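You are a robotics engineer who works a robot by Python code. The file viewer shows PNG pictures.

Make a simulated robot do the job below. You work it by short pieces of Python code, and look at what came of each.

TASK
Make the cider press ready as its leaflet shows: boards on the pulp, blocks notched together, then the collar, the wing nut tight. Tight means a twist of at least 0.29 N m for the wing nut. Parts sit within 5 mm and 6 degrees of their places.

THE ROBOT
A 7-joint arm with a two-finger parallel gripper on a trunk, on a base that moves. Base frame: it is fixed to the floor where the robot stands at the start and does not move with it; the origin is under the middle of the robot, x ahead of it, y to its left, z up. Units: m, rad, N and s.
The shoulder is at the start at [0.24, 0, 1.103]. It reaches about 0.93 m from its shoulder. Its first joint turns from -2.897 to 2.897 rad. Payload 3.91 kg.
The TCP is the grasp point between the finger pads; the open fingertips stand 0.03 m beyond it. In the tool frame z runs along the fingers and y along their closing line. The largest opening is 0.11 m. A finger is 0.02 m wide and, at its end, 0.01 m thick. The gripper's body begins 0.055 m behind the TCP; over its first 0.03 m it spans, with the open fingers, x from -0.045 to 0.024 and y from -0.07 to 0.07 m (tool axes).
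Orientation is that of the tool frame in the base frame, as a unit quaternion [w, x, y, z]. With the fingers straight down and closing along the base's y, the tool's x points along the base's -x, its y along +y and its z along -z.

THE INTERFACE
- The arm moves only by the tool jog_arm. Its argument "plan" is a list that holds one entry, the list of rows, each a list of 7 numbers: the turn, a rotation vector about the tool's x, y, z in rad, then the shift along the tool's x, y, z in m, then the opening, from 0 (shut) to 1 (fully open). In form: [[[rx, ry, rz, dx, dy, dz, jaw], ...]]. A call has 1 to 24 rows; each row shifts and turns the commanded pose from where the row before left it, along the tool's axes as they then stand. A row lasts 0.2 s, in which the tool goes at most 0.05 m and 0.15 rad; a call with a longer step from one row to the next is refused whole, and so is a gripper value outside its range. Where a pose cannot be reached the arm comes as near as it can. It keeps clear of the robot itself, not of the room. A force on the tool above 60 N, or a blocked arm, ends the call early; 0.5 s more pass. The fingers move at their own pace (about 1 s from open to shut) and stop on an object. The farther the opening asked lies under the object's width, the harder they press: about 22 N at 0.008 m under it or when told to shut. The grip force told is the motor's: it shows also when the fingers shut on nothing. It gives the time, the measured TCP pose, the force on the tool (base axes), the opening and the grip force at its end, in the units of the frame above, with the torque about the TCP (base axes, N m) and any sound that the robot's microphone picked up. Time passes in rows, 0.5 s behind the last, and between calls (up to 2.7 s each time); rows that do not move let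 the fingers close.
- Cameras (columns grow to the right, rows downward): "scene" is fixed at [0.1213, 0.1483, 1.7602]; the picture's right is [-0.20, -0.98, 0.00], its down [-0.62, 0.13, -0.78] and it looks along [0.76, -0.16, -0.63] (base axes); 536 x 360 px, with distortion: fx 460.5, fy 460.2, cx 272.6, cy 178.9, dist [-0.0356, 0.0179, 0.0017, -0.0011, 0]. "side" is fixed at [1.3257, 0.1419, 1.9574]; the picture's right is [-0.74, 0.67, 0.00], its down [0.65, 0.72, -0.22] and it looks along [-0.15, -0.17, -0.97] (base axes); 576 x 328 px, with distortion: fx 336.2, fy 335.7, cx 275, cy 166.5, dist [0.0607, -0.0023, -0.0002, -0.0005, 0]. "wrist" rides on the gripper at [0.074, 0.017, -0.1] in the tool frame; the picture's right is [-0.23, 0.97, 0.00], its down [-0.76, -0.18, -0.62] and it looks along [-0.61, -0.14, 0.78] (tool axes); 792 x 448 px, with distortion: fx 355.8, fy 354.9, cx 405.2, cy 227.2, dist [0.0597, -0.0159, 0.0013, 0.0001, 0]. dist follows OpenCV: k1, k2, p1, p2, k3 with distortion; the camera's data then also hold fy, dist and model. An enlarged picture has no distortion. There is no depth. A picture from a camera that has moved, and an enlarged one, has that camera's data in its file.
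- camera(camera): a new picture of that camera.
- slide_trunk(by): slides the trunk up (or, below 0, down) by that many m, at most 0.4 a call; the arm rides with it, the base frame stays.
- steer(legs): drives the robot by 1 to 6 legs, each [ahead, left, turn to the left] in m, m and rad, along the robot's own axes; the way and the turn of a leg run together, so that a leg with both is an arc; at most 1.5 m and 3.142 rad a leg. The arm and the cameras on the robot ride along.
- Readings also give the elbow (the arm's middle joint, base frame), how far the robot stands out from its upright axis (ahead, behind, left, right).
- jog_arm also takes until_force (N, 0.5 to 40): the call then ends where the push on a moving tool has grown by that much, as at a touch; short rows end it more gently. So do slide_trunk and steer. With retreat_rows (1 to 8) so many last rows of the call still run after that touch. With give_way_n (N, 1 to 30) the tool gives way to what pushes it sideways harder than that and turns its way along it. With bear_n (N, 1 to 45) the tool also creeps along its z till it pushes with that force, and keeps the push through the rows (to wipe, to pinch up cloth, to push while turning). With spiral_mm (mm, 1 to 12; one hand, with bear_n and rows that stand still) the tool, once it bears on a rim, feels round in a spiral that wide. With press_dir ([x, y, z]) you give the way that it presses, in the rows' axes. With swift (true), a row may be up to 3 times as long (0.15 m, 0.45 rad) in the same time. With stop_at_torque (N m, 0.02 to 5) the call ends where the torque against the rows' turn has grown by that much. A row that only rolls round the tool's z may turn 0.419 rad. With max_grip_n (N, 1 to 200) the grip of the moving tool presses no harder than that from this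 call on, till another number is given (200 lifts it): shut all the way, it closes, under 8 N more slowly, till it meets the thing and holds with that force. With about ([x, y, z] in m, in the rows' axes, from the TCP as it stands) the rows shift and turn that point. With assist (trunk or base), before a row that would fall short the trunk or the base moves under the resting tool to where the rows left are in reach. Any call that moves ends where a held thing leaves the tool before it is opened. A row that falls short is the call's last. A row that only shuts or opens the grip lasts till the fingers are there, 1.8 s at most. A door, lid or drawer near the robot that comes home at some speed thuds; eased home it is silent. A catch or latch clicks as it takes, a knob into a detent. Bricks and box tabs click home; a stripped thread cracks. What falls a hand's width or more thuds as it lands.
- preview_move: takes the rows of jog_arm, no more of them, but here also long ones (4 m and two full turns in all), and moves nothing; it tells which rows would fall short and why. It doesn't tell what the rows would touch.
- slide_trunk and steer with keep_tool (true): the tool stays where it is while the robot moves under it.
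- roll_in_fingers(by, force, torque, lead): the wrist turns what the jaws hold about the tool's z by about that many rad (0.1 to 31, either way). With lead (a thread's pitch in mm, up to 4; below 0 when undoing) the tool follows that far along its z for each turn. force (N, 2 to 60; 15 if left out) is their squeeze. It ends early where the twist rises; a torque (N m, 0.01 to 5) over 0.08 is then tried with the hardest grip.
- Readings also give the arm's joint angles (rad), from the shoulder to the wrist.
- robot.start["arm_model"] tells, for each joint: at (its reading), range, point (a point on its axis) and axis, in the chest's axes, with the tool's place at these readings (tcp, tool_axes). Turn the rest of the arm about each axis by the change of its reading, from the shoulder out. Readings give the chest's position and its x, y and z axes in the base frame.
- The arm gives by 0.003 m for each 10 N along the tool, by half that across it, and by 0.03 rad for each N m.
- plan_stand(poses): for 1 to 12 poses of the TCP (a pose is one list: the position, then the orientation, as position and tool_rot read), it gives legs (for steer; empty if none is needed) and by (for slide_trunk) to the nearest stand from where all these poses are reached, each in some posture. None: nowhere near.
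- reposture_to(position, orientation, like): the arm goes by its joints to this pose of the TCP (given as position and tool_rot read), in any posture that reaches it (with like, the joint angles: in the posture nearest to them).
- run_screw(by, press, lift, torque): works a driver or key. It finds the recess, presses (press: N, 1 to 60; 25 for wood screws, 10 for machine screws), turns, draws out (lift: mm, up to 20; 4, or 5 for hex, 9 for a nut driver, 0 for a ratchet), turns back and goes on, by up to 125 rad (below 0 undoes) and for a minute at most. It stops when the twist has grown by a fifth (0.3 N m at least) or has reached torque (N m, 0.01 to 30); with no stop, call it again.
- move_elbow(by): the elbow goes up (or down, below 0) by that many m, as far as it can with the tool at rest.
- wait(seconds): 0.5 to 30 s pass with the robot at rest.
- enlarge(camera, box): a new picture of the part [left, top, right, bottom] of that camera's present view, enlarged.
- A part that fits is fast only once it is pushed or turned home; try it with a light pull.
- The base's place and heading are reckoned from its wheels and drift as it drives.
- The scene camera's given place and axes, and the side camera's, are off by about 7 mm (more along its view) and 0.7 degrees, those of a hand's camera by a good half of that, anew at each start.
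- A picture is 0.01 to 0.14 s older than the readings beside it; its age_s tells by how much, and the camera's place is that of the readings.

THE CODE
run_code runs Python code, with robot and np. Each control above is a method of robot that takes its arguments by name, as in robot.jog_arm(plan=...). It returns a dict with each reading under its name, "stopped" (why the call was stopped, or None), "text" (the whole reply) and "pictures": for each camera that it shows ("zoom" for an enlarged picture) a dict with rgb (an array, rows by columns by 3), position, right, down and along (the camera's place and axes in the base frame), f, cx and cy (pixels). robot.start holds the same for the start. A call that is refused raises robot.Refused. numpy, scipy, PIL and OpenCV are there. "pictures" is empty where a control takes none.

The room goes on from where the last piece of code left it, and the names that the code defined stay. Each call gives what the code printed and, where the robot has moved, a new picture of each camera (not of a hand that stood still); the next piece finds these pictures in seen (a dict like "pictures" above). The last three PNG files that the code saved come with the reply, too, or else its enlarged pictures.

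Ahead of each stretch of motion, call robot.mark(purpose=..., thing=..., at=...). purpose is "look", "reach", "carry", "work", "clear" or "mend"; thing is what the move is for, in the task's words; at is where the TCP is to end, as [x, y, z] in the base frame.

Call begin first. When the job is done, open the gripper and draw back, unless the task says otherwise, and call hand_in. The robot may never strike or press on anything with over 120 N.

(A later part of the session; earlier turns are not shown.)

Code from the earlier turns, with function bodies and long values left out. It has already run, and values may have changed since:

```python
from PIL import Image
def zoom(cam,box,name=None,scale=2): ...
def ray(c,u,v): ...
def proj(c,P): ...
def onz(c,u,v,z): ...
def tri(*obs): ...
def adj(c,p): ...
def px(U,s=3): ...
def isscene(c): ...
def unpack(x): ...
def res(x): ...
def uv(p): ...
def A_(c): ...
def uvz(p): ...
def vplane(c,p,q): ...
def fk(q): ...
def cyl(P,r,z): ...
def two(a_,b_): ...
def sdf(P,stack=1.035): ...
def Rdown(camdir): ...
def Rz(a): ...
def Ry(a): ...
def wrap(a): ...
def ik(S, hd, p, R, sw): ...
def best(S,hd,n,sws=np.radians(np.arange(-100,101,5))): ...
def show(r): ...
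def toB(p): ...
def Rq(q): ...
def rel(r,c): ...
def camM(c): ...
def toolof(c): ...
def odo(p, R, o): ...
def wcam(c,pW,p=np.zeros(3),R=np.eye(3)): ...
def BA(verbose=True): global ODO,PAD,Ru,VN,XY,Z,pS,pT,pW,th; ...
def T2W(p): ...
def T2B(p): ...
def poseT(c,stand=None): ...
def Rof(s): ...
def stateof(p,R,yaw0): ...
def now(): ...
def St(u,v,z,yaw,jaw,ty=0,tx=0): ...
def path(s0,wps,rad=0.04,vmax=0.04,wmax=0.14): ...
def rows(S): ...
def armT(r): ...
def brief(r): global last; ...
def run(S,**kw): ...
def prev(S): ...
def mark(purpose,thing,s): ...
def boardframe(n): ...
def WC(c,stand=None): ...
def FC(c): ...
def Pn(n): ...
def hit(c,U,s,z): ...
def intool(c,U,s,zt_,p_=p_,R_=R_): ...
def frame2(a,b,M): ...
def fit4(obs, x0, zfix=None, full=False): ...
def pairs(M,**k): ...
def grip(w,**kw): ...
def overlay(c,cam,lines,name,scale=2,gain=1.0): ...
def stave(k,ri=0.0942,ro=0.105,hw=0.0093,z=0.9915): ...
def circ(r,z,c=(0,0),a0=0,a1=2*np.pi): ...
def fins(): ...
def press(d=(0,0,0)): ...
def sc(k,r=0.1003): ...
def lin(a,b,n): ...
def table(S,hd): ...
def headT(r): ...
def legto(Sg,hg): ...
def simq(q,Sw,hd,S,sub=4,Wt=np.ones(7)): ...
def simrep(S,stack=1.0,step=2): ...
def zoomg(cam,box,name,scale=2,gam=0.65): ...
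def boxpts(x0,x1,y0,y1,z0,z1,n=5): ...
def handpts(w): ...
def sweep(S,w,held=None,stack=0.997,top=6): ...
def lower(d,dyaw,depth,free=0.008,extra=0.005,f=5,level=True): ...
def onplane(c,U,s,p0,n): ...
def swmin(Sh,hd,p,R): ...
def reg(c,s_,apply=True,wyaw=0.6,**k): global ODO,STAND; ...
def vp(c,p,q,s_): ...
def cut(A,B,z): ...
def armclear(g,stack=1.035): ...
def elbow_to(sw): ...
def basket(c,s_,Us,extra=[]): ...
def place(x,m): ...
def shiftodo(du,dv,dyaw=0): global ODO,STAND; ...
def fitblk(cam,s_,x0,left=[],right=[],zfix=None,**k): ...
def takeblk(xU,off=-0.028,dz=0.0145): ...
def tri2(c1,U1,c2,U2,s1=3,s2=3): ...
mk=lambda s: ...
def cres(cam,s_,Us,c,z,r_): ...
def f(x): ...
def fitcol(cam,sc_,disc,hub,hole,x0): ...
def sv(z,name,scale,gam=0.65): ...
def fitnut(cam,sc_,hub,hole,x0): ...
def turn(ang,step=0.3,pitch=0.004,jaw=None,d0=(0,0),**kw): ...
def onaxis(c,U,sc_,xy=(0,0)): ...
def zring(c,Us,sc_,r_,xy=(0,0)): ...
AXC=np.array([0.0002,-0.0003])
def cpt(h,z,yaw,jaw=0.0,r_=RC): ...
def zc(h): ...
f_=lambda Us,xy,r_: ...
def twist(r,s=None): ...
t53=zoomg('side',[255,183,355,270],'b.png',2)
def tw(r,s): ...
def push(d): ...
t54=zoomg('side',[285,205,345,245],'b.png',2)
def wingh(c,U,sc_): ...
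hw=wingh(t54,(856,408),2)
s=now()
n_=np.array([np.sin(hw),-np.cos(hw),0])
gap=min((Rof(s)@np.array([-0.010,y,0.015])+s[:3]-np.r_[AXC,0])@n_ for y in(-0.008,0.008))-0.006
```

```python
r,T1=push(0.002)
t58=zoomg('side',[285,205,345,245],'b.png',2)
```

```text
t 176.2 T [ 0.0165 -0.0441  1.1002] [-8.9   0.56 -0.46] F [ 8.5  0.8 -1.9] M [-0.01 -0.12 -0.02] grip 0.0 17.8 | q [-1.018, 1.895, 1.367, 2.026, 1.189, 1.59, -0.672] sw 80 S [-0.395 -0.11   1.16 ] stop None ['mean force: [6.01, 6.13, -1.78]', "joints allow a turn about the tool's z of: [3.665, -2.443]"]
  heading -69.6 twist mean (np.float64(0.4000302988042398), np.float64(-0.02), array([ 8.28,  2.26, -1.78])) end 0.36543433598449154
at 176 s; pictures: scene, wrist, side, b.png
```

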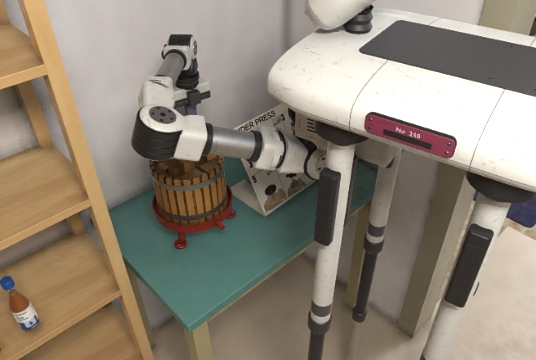

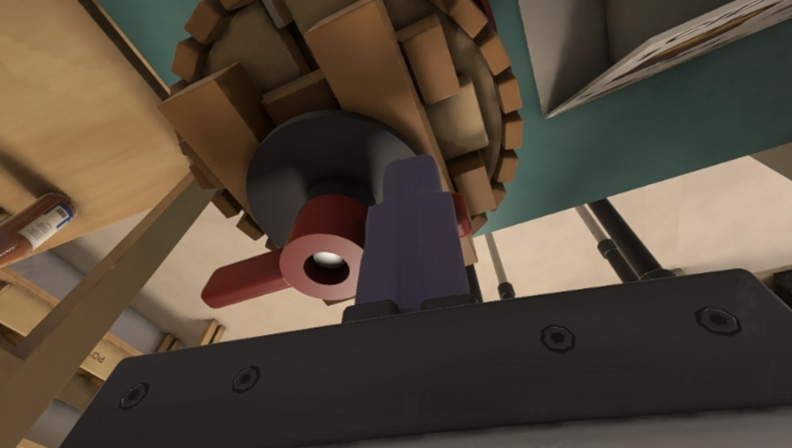

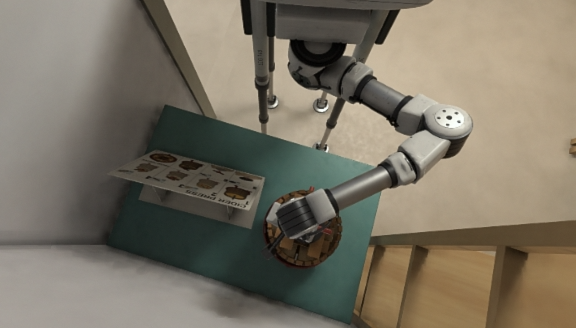

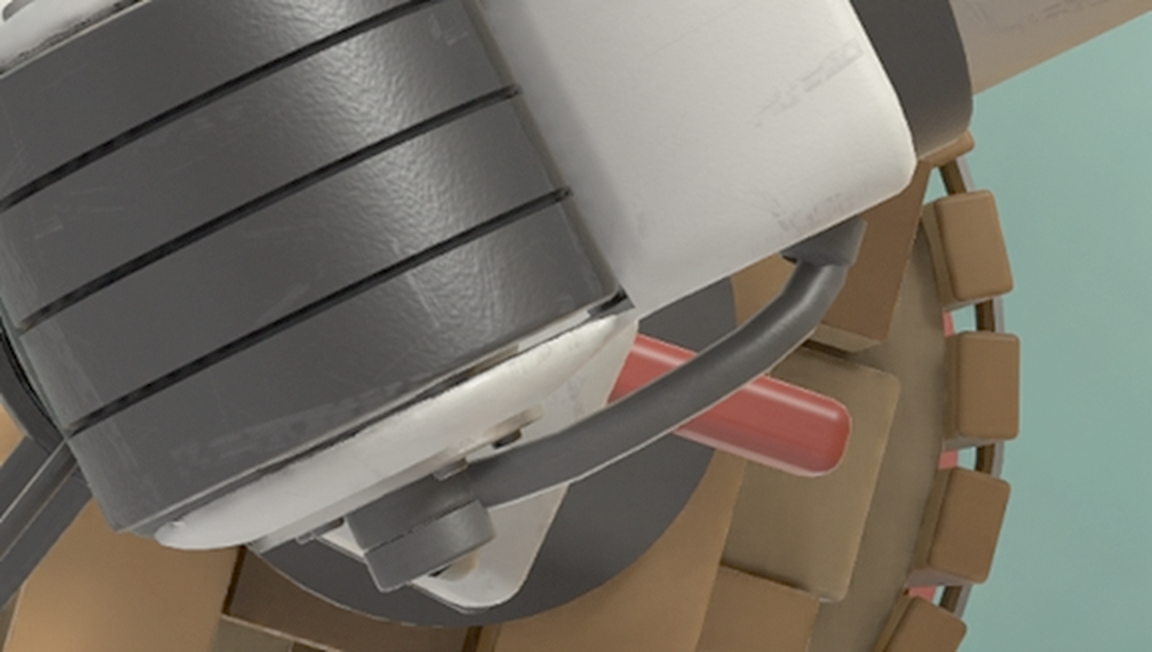

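```python
r,T1=push(0.002); print(r['text'])
t59=zoomg('side',[285,205,345,245],'a.png',2)
if 0.36<tw(r,now())[0] and not r['stopped']:
    s=now(); b=s+[0.012,0.002,0.002,0,0,0,0]; u_=s+[0.014,0.002,0.04,0,0,0,0]; g=St(-0.02,-0.07,1.25,np.degrees(s[3]),0.08)
    S=path(s,[b,u_,g],rad=[0.005,0.015],vmax=0.022); print(S[:,[0,1,2,6]]); simrep(S,1.045,2); prev(S)
```

```text
t 177.3 T [ 0.0148 -0.0456  1.1008] [-8.91  0.58 -0.42] F [10.1  3.4  0.8] M [ 0.05 -0.11  0.02] grip 0.0 16.8 | q [-1.021, 1.897, 1.363, 2.033, 1.189, 1.588, -0.675] sw 80 S [-0.395 -0.11   1.16 ] stop None ['mean force: [7.08, 7.4, -0.32]', "joints allow a turn about the tool's z of: [3.665, -2.443]"]
  heading -72.1 twist mean (np.float64(0.4870218869559005), np.float64(0.02), array([ 9.85,  2.81, -0.32])) end 0.5257659464682871
time_s: 177.3
position: [1.2581, 0.1349, 1.1005]
tool_rot: [0.004, 0.983, 0.182, 0.006]
contact_force: [7.0, 8.0, 0.8]
mean force: [7.08, 7.4, -0.32]
ft_torque: [0.1, -0.07, 0.02]
grip_width: 0.0
finger_force: 16.8
joint angles: [-1.021, 1.897, 1.363, 2.033, 1.189, 1.588, -0.675]
elbow: [0.9037, 0.2132, 1.2781]
joints allow a turn about the tool's z of: [3.665, -2.443]
trunk travel left (down, up): [-0.674, 0.008]
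robot x, y, heading: [0.7532, -0.2879, 0.74]
stands out: [0.742, 0.34, 0.341, 0.34]
chest position: [0.8609, -0.1921, 1.1604]
chest axes: [[0.7363, 0.6766, -0.0009], [-0.6766, 0.7363, 0.0], [0.0007, 0.0006, 1.0]]
[[ 0.0148 -0.0456  1.1008  0.    ]
 [ 0.0228 -0.0442  1.1022  0.    ]
 [ 0.0275 -0.0436  1.1168  0.    ]
 [ 0.0276 -0.0441  1.1374  0.0015]
 [ 0.0216 -0.0475  1.1568  0.0117]
 [ 0.0134 -0.0519  1.1753  0.0252]
 [ 0.0052 -0.0564  1.1937  0.0388]
 [-0.0031 -0.0608  1.2122  0.0523]
 [-0.0113 -0.0653  1.2306  0.0658]
 [-0.0171 -0.0684  1.2435  0.0753]
 [-0.02   -0.07    1.25    0.08  ]]
[(1.117, 80, 94, 'shelf'), (1.157, 80, 102, 'shelf'), (1.194, 79, 114, 'shelf'), (1.231, 79, 127, 'shelf'), (1.25, 78, 134, 'shelf')] [-1.0275  2.0823  1.0867  1.8905  0.9163  1.8042 -0.6921]
10 rows; every row is in reach
at 177 s; pictures: scene, wrist, side, a.png
```

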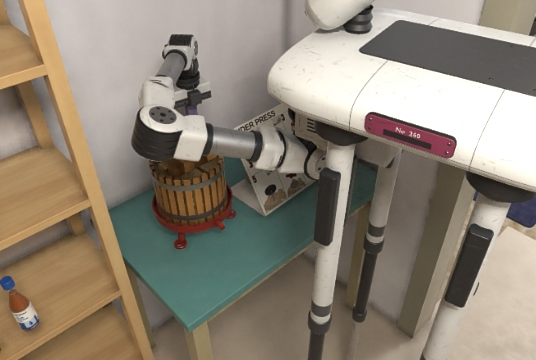

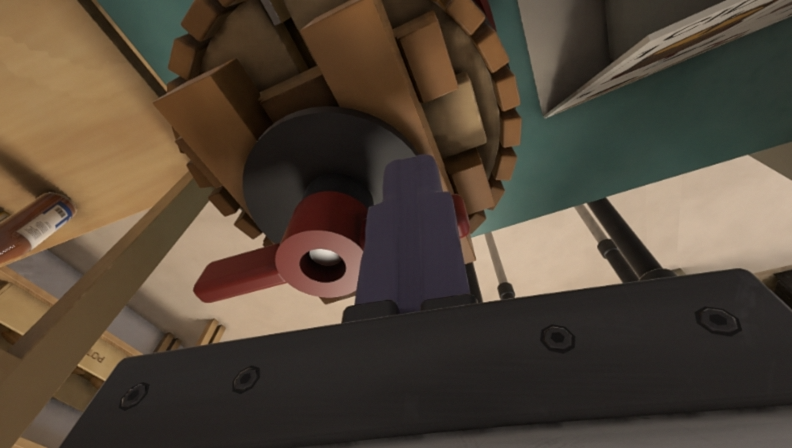

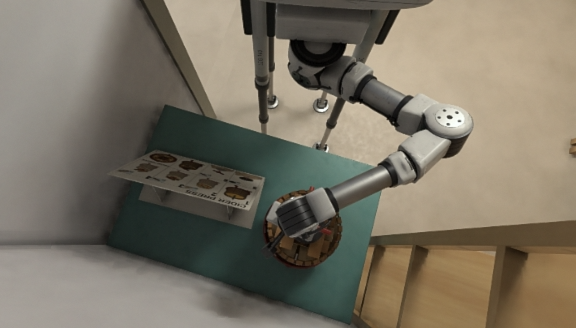

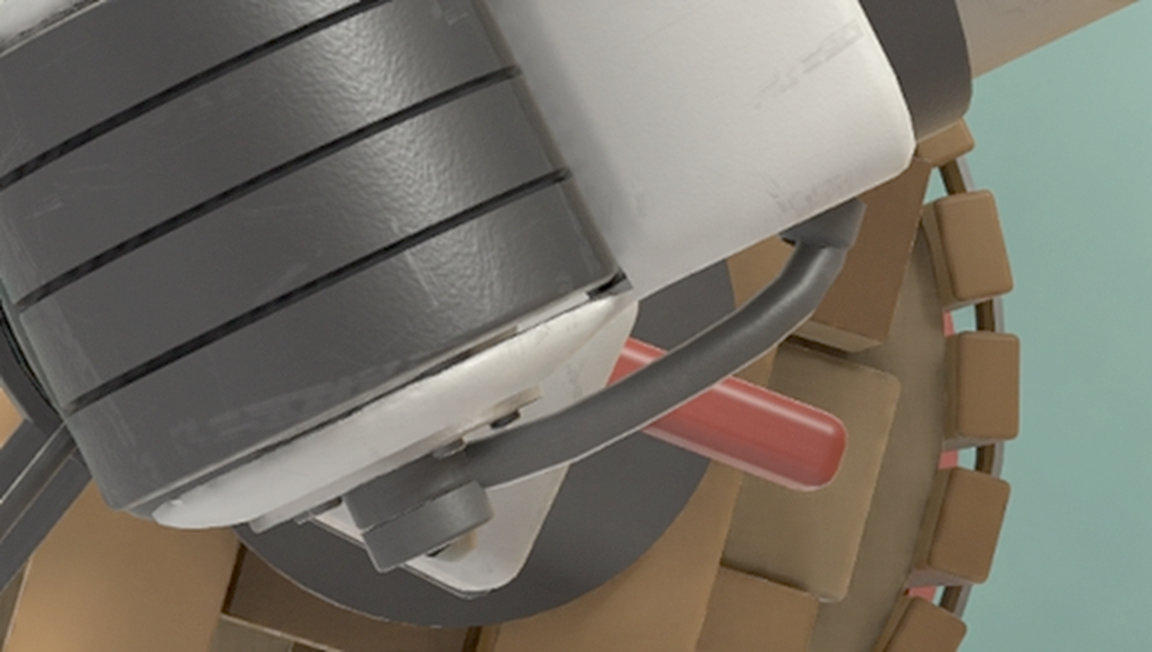

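```python
s=now(); b=s+[0.012,0.002,0.002,0,0,0,0]; u_=s+[0.014,0.002,0.045,0,0,0,0]; g=St(-0.065,0.05,1.22,np.degrees(s[3]),0.1)
S=path(s,[b,u_,g],rad=[0.005,0.015],vmax=0.024); simrep(S,1.045,2); p=prev(S); assert 'every row is in reach' in p['text']
mark('clear','wing nut',g)
r=run(S)
t60=zoomg('side',[255,183,355,270],'a.png',3); s60=zoomg('scene',[143,110,233,176],'b.png',3); w60=zoomg('wrist',[200,0,750,311],'c.png',2)
```

```text
[(1.102, 80, 93, 'shelf'), (1.14, 80, 97, 'shelf'), (1.166, 81, 107, 'shelf'), (1.187, 83, 120, 'shelf'), (1.209, 85, 138, 'shelf'), (1.22, 86, 141, 'shelf')] [-1.34    1.9407  1.0516  1.9854  1.0022  1.8522 -0.448 ]
11 rows; every row is in reach
t 180.0 T [-0.0684  0.0494  1.22  ] [-9.07 -0.11  0.1 ] F [ 0.5 -0.3  0.3] M [-0.03  0.02  0.01] grip 0.1001 0.1 | q [-1.344, 1.944, 1.051, 1.988, 0.997, 1.852, -0.447] sw 86 S [-0.396 -0.111  1.16 ] stop None ["joints allow a turn about the tool's z of: [3.491, -0.175]"]
at 180 s; pictures: scene, wrist, side, a.png, b.png, c.png
```

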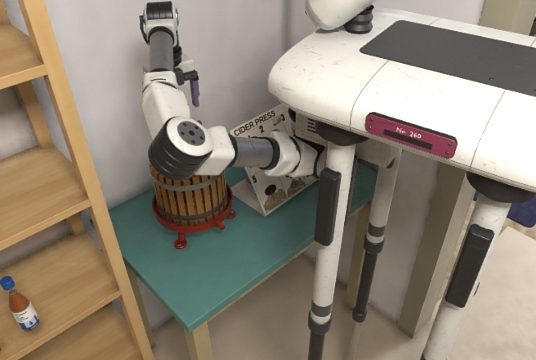

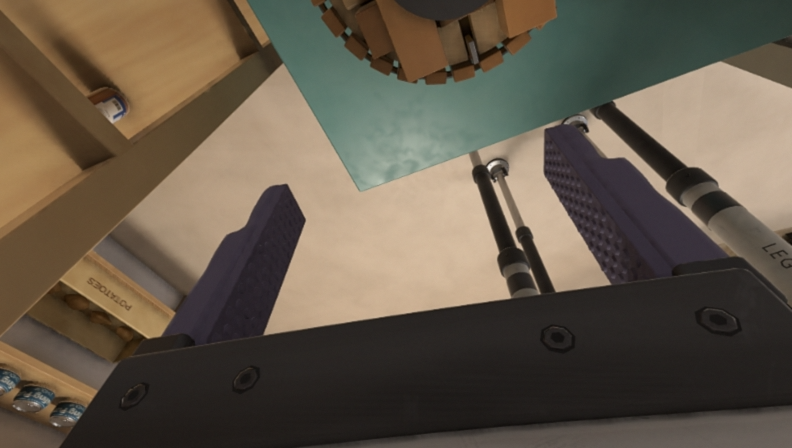

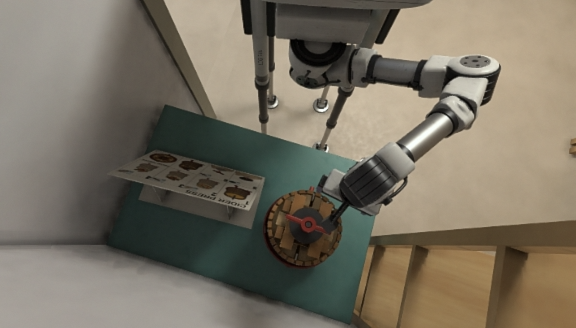

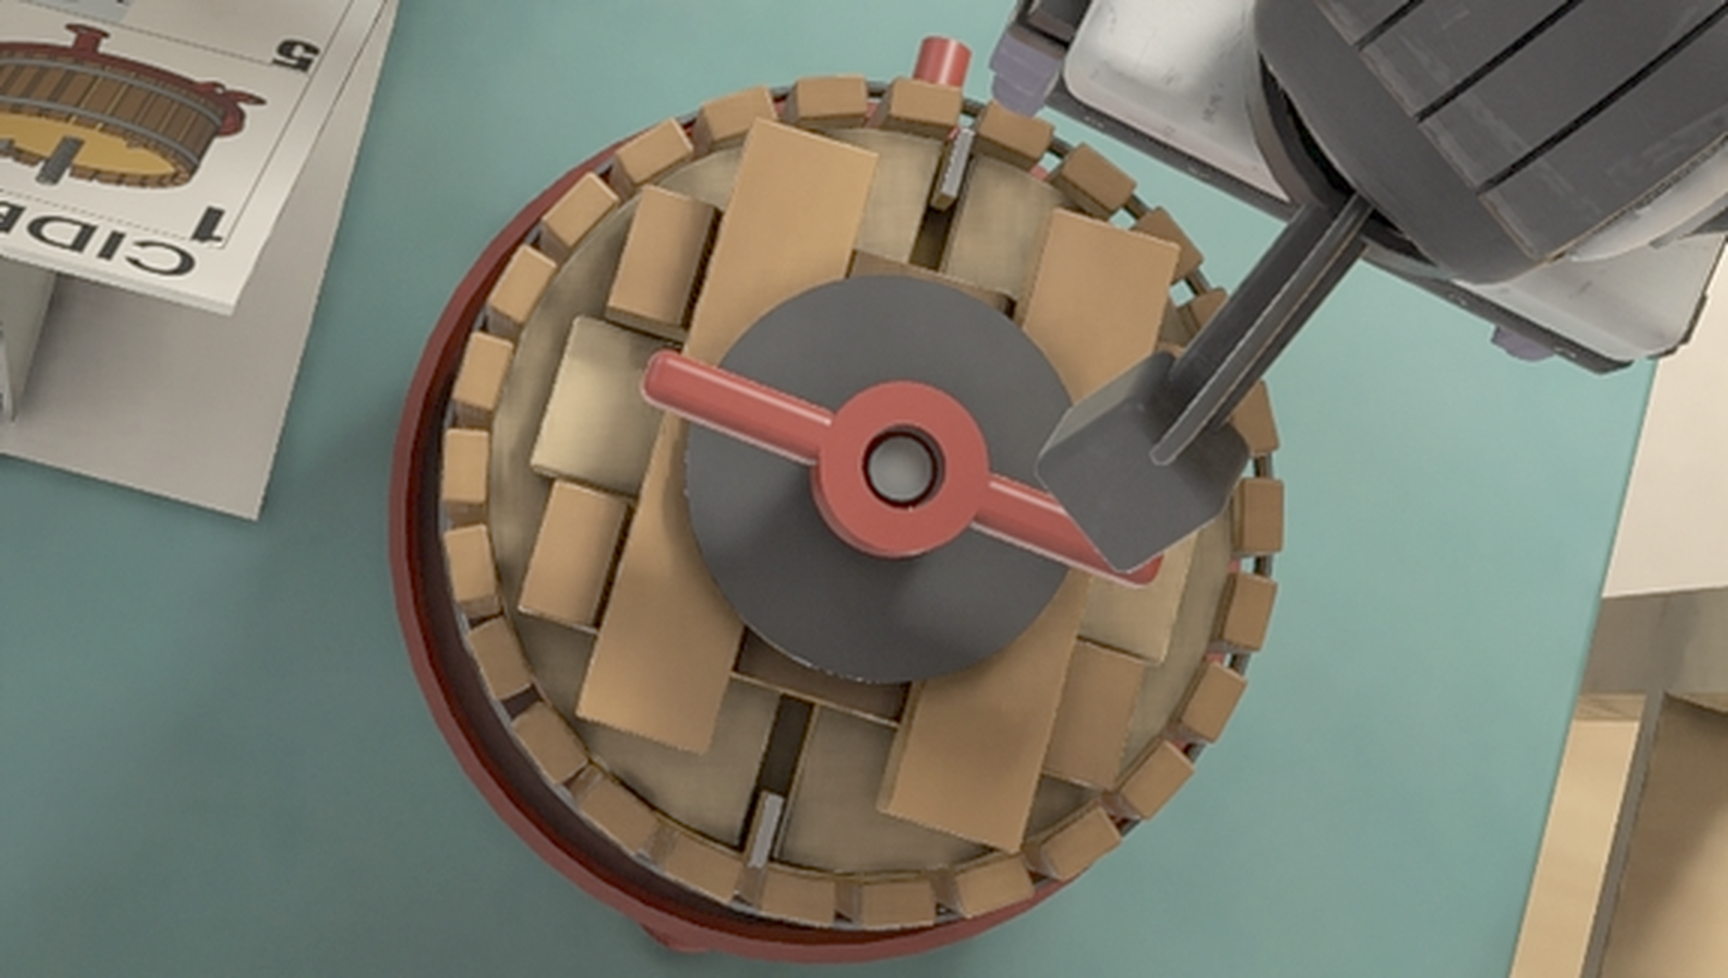

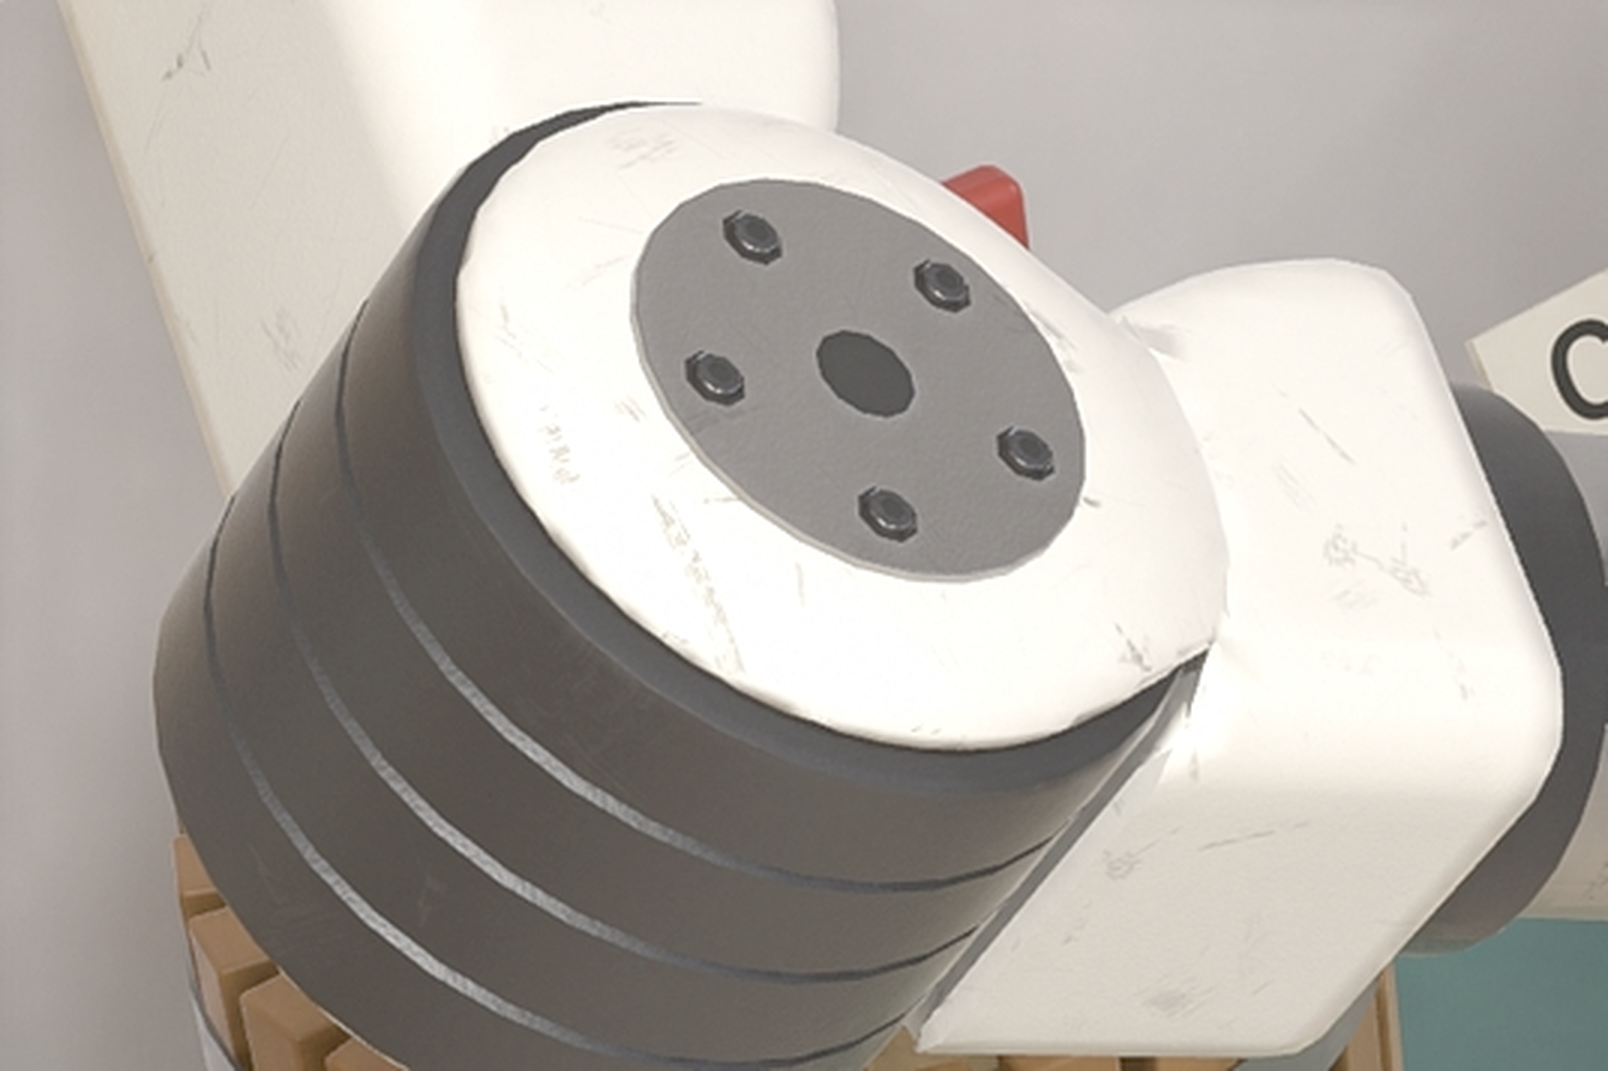

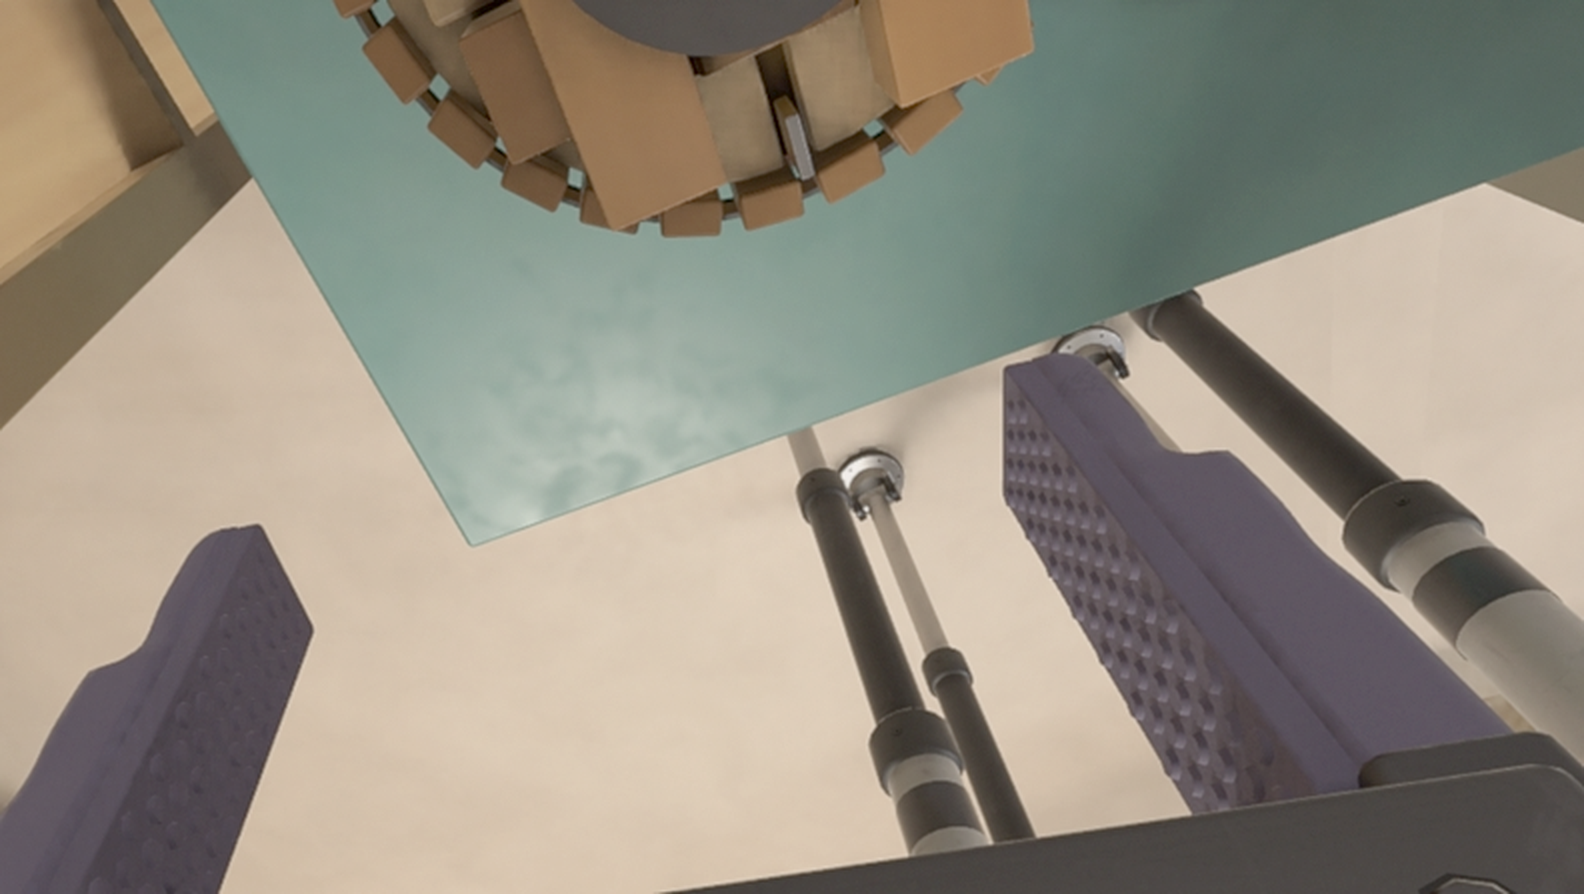

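```python
print(np.degrees(wingh(t59,(841,455),2)), np.degrees(wingh(t60,(645,372),3))+180)
t61=zoomg('side',[285,205,345,245],'a.png',2)
z=zoomg('side',[143,146,183,169],'b.png',2); im=Image.open('b.png').rotate(180); im.resize((im.width,int(im.height*1.7))).save('b.png')
ct=FC(t60)
for nm,Us,z_ in [('up R',[(757,119),(878,153),(708,753),(580,716)],1.034),('up L',[(1056,209),(1178,243),(1020,851),(892,812)],1.034),('low far',[(557,479),(520,611),(1146,660),(1114,789)],1.015)]:
    P=np.array([hit(ct,U,3,z_) for U in Us]); print(nm,P.mean(0))
```

```text
87.14362101271453 87.22060444467851
up R [-0.0008 -0.0372  1.034 ]
up L [-0.0016  0.0393  1.034 ]
low far [0.0374 0.001  1.015 ]
at 180 s; pictures: a.png, b.png
```

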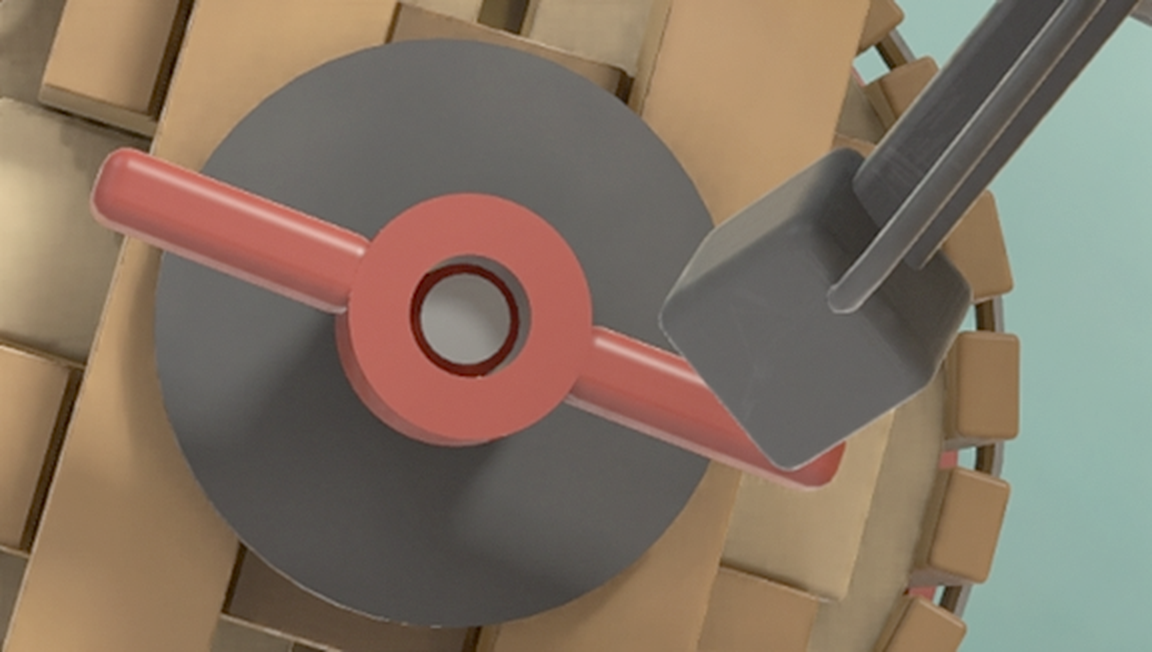

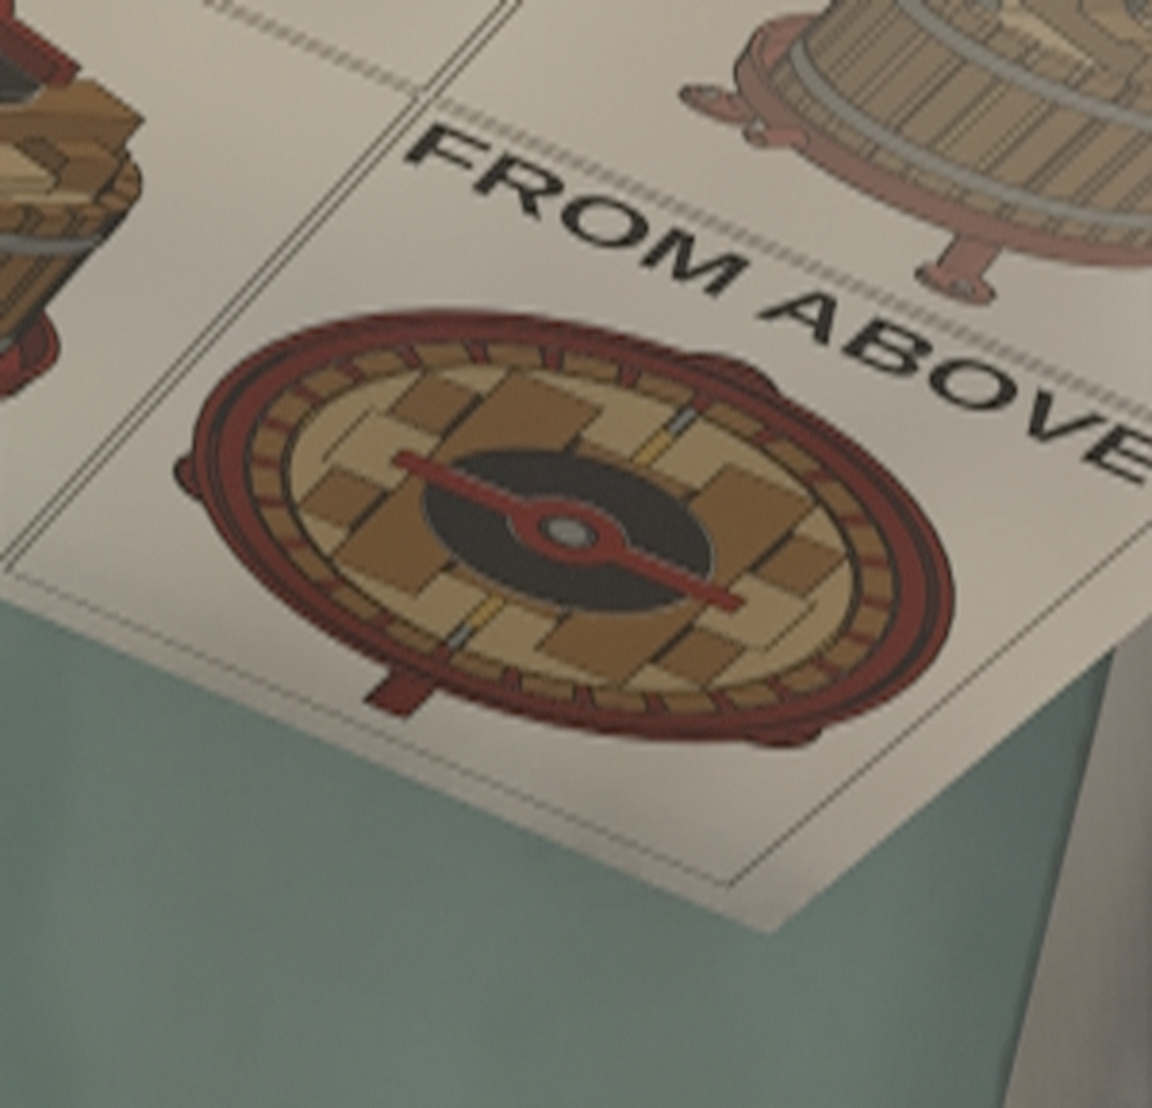

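Request:
hand_in()

```text
Handed in.
```

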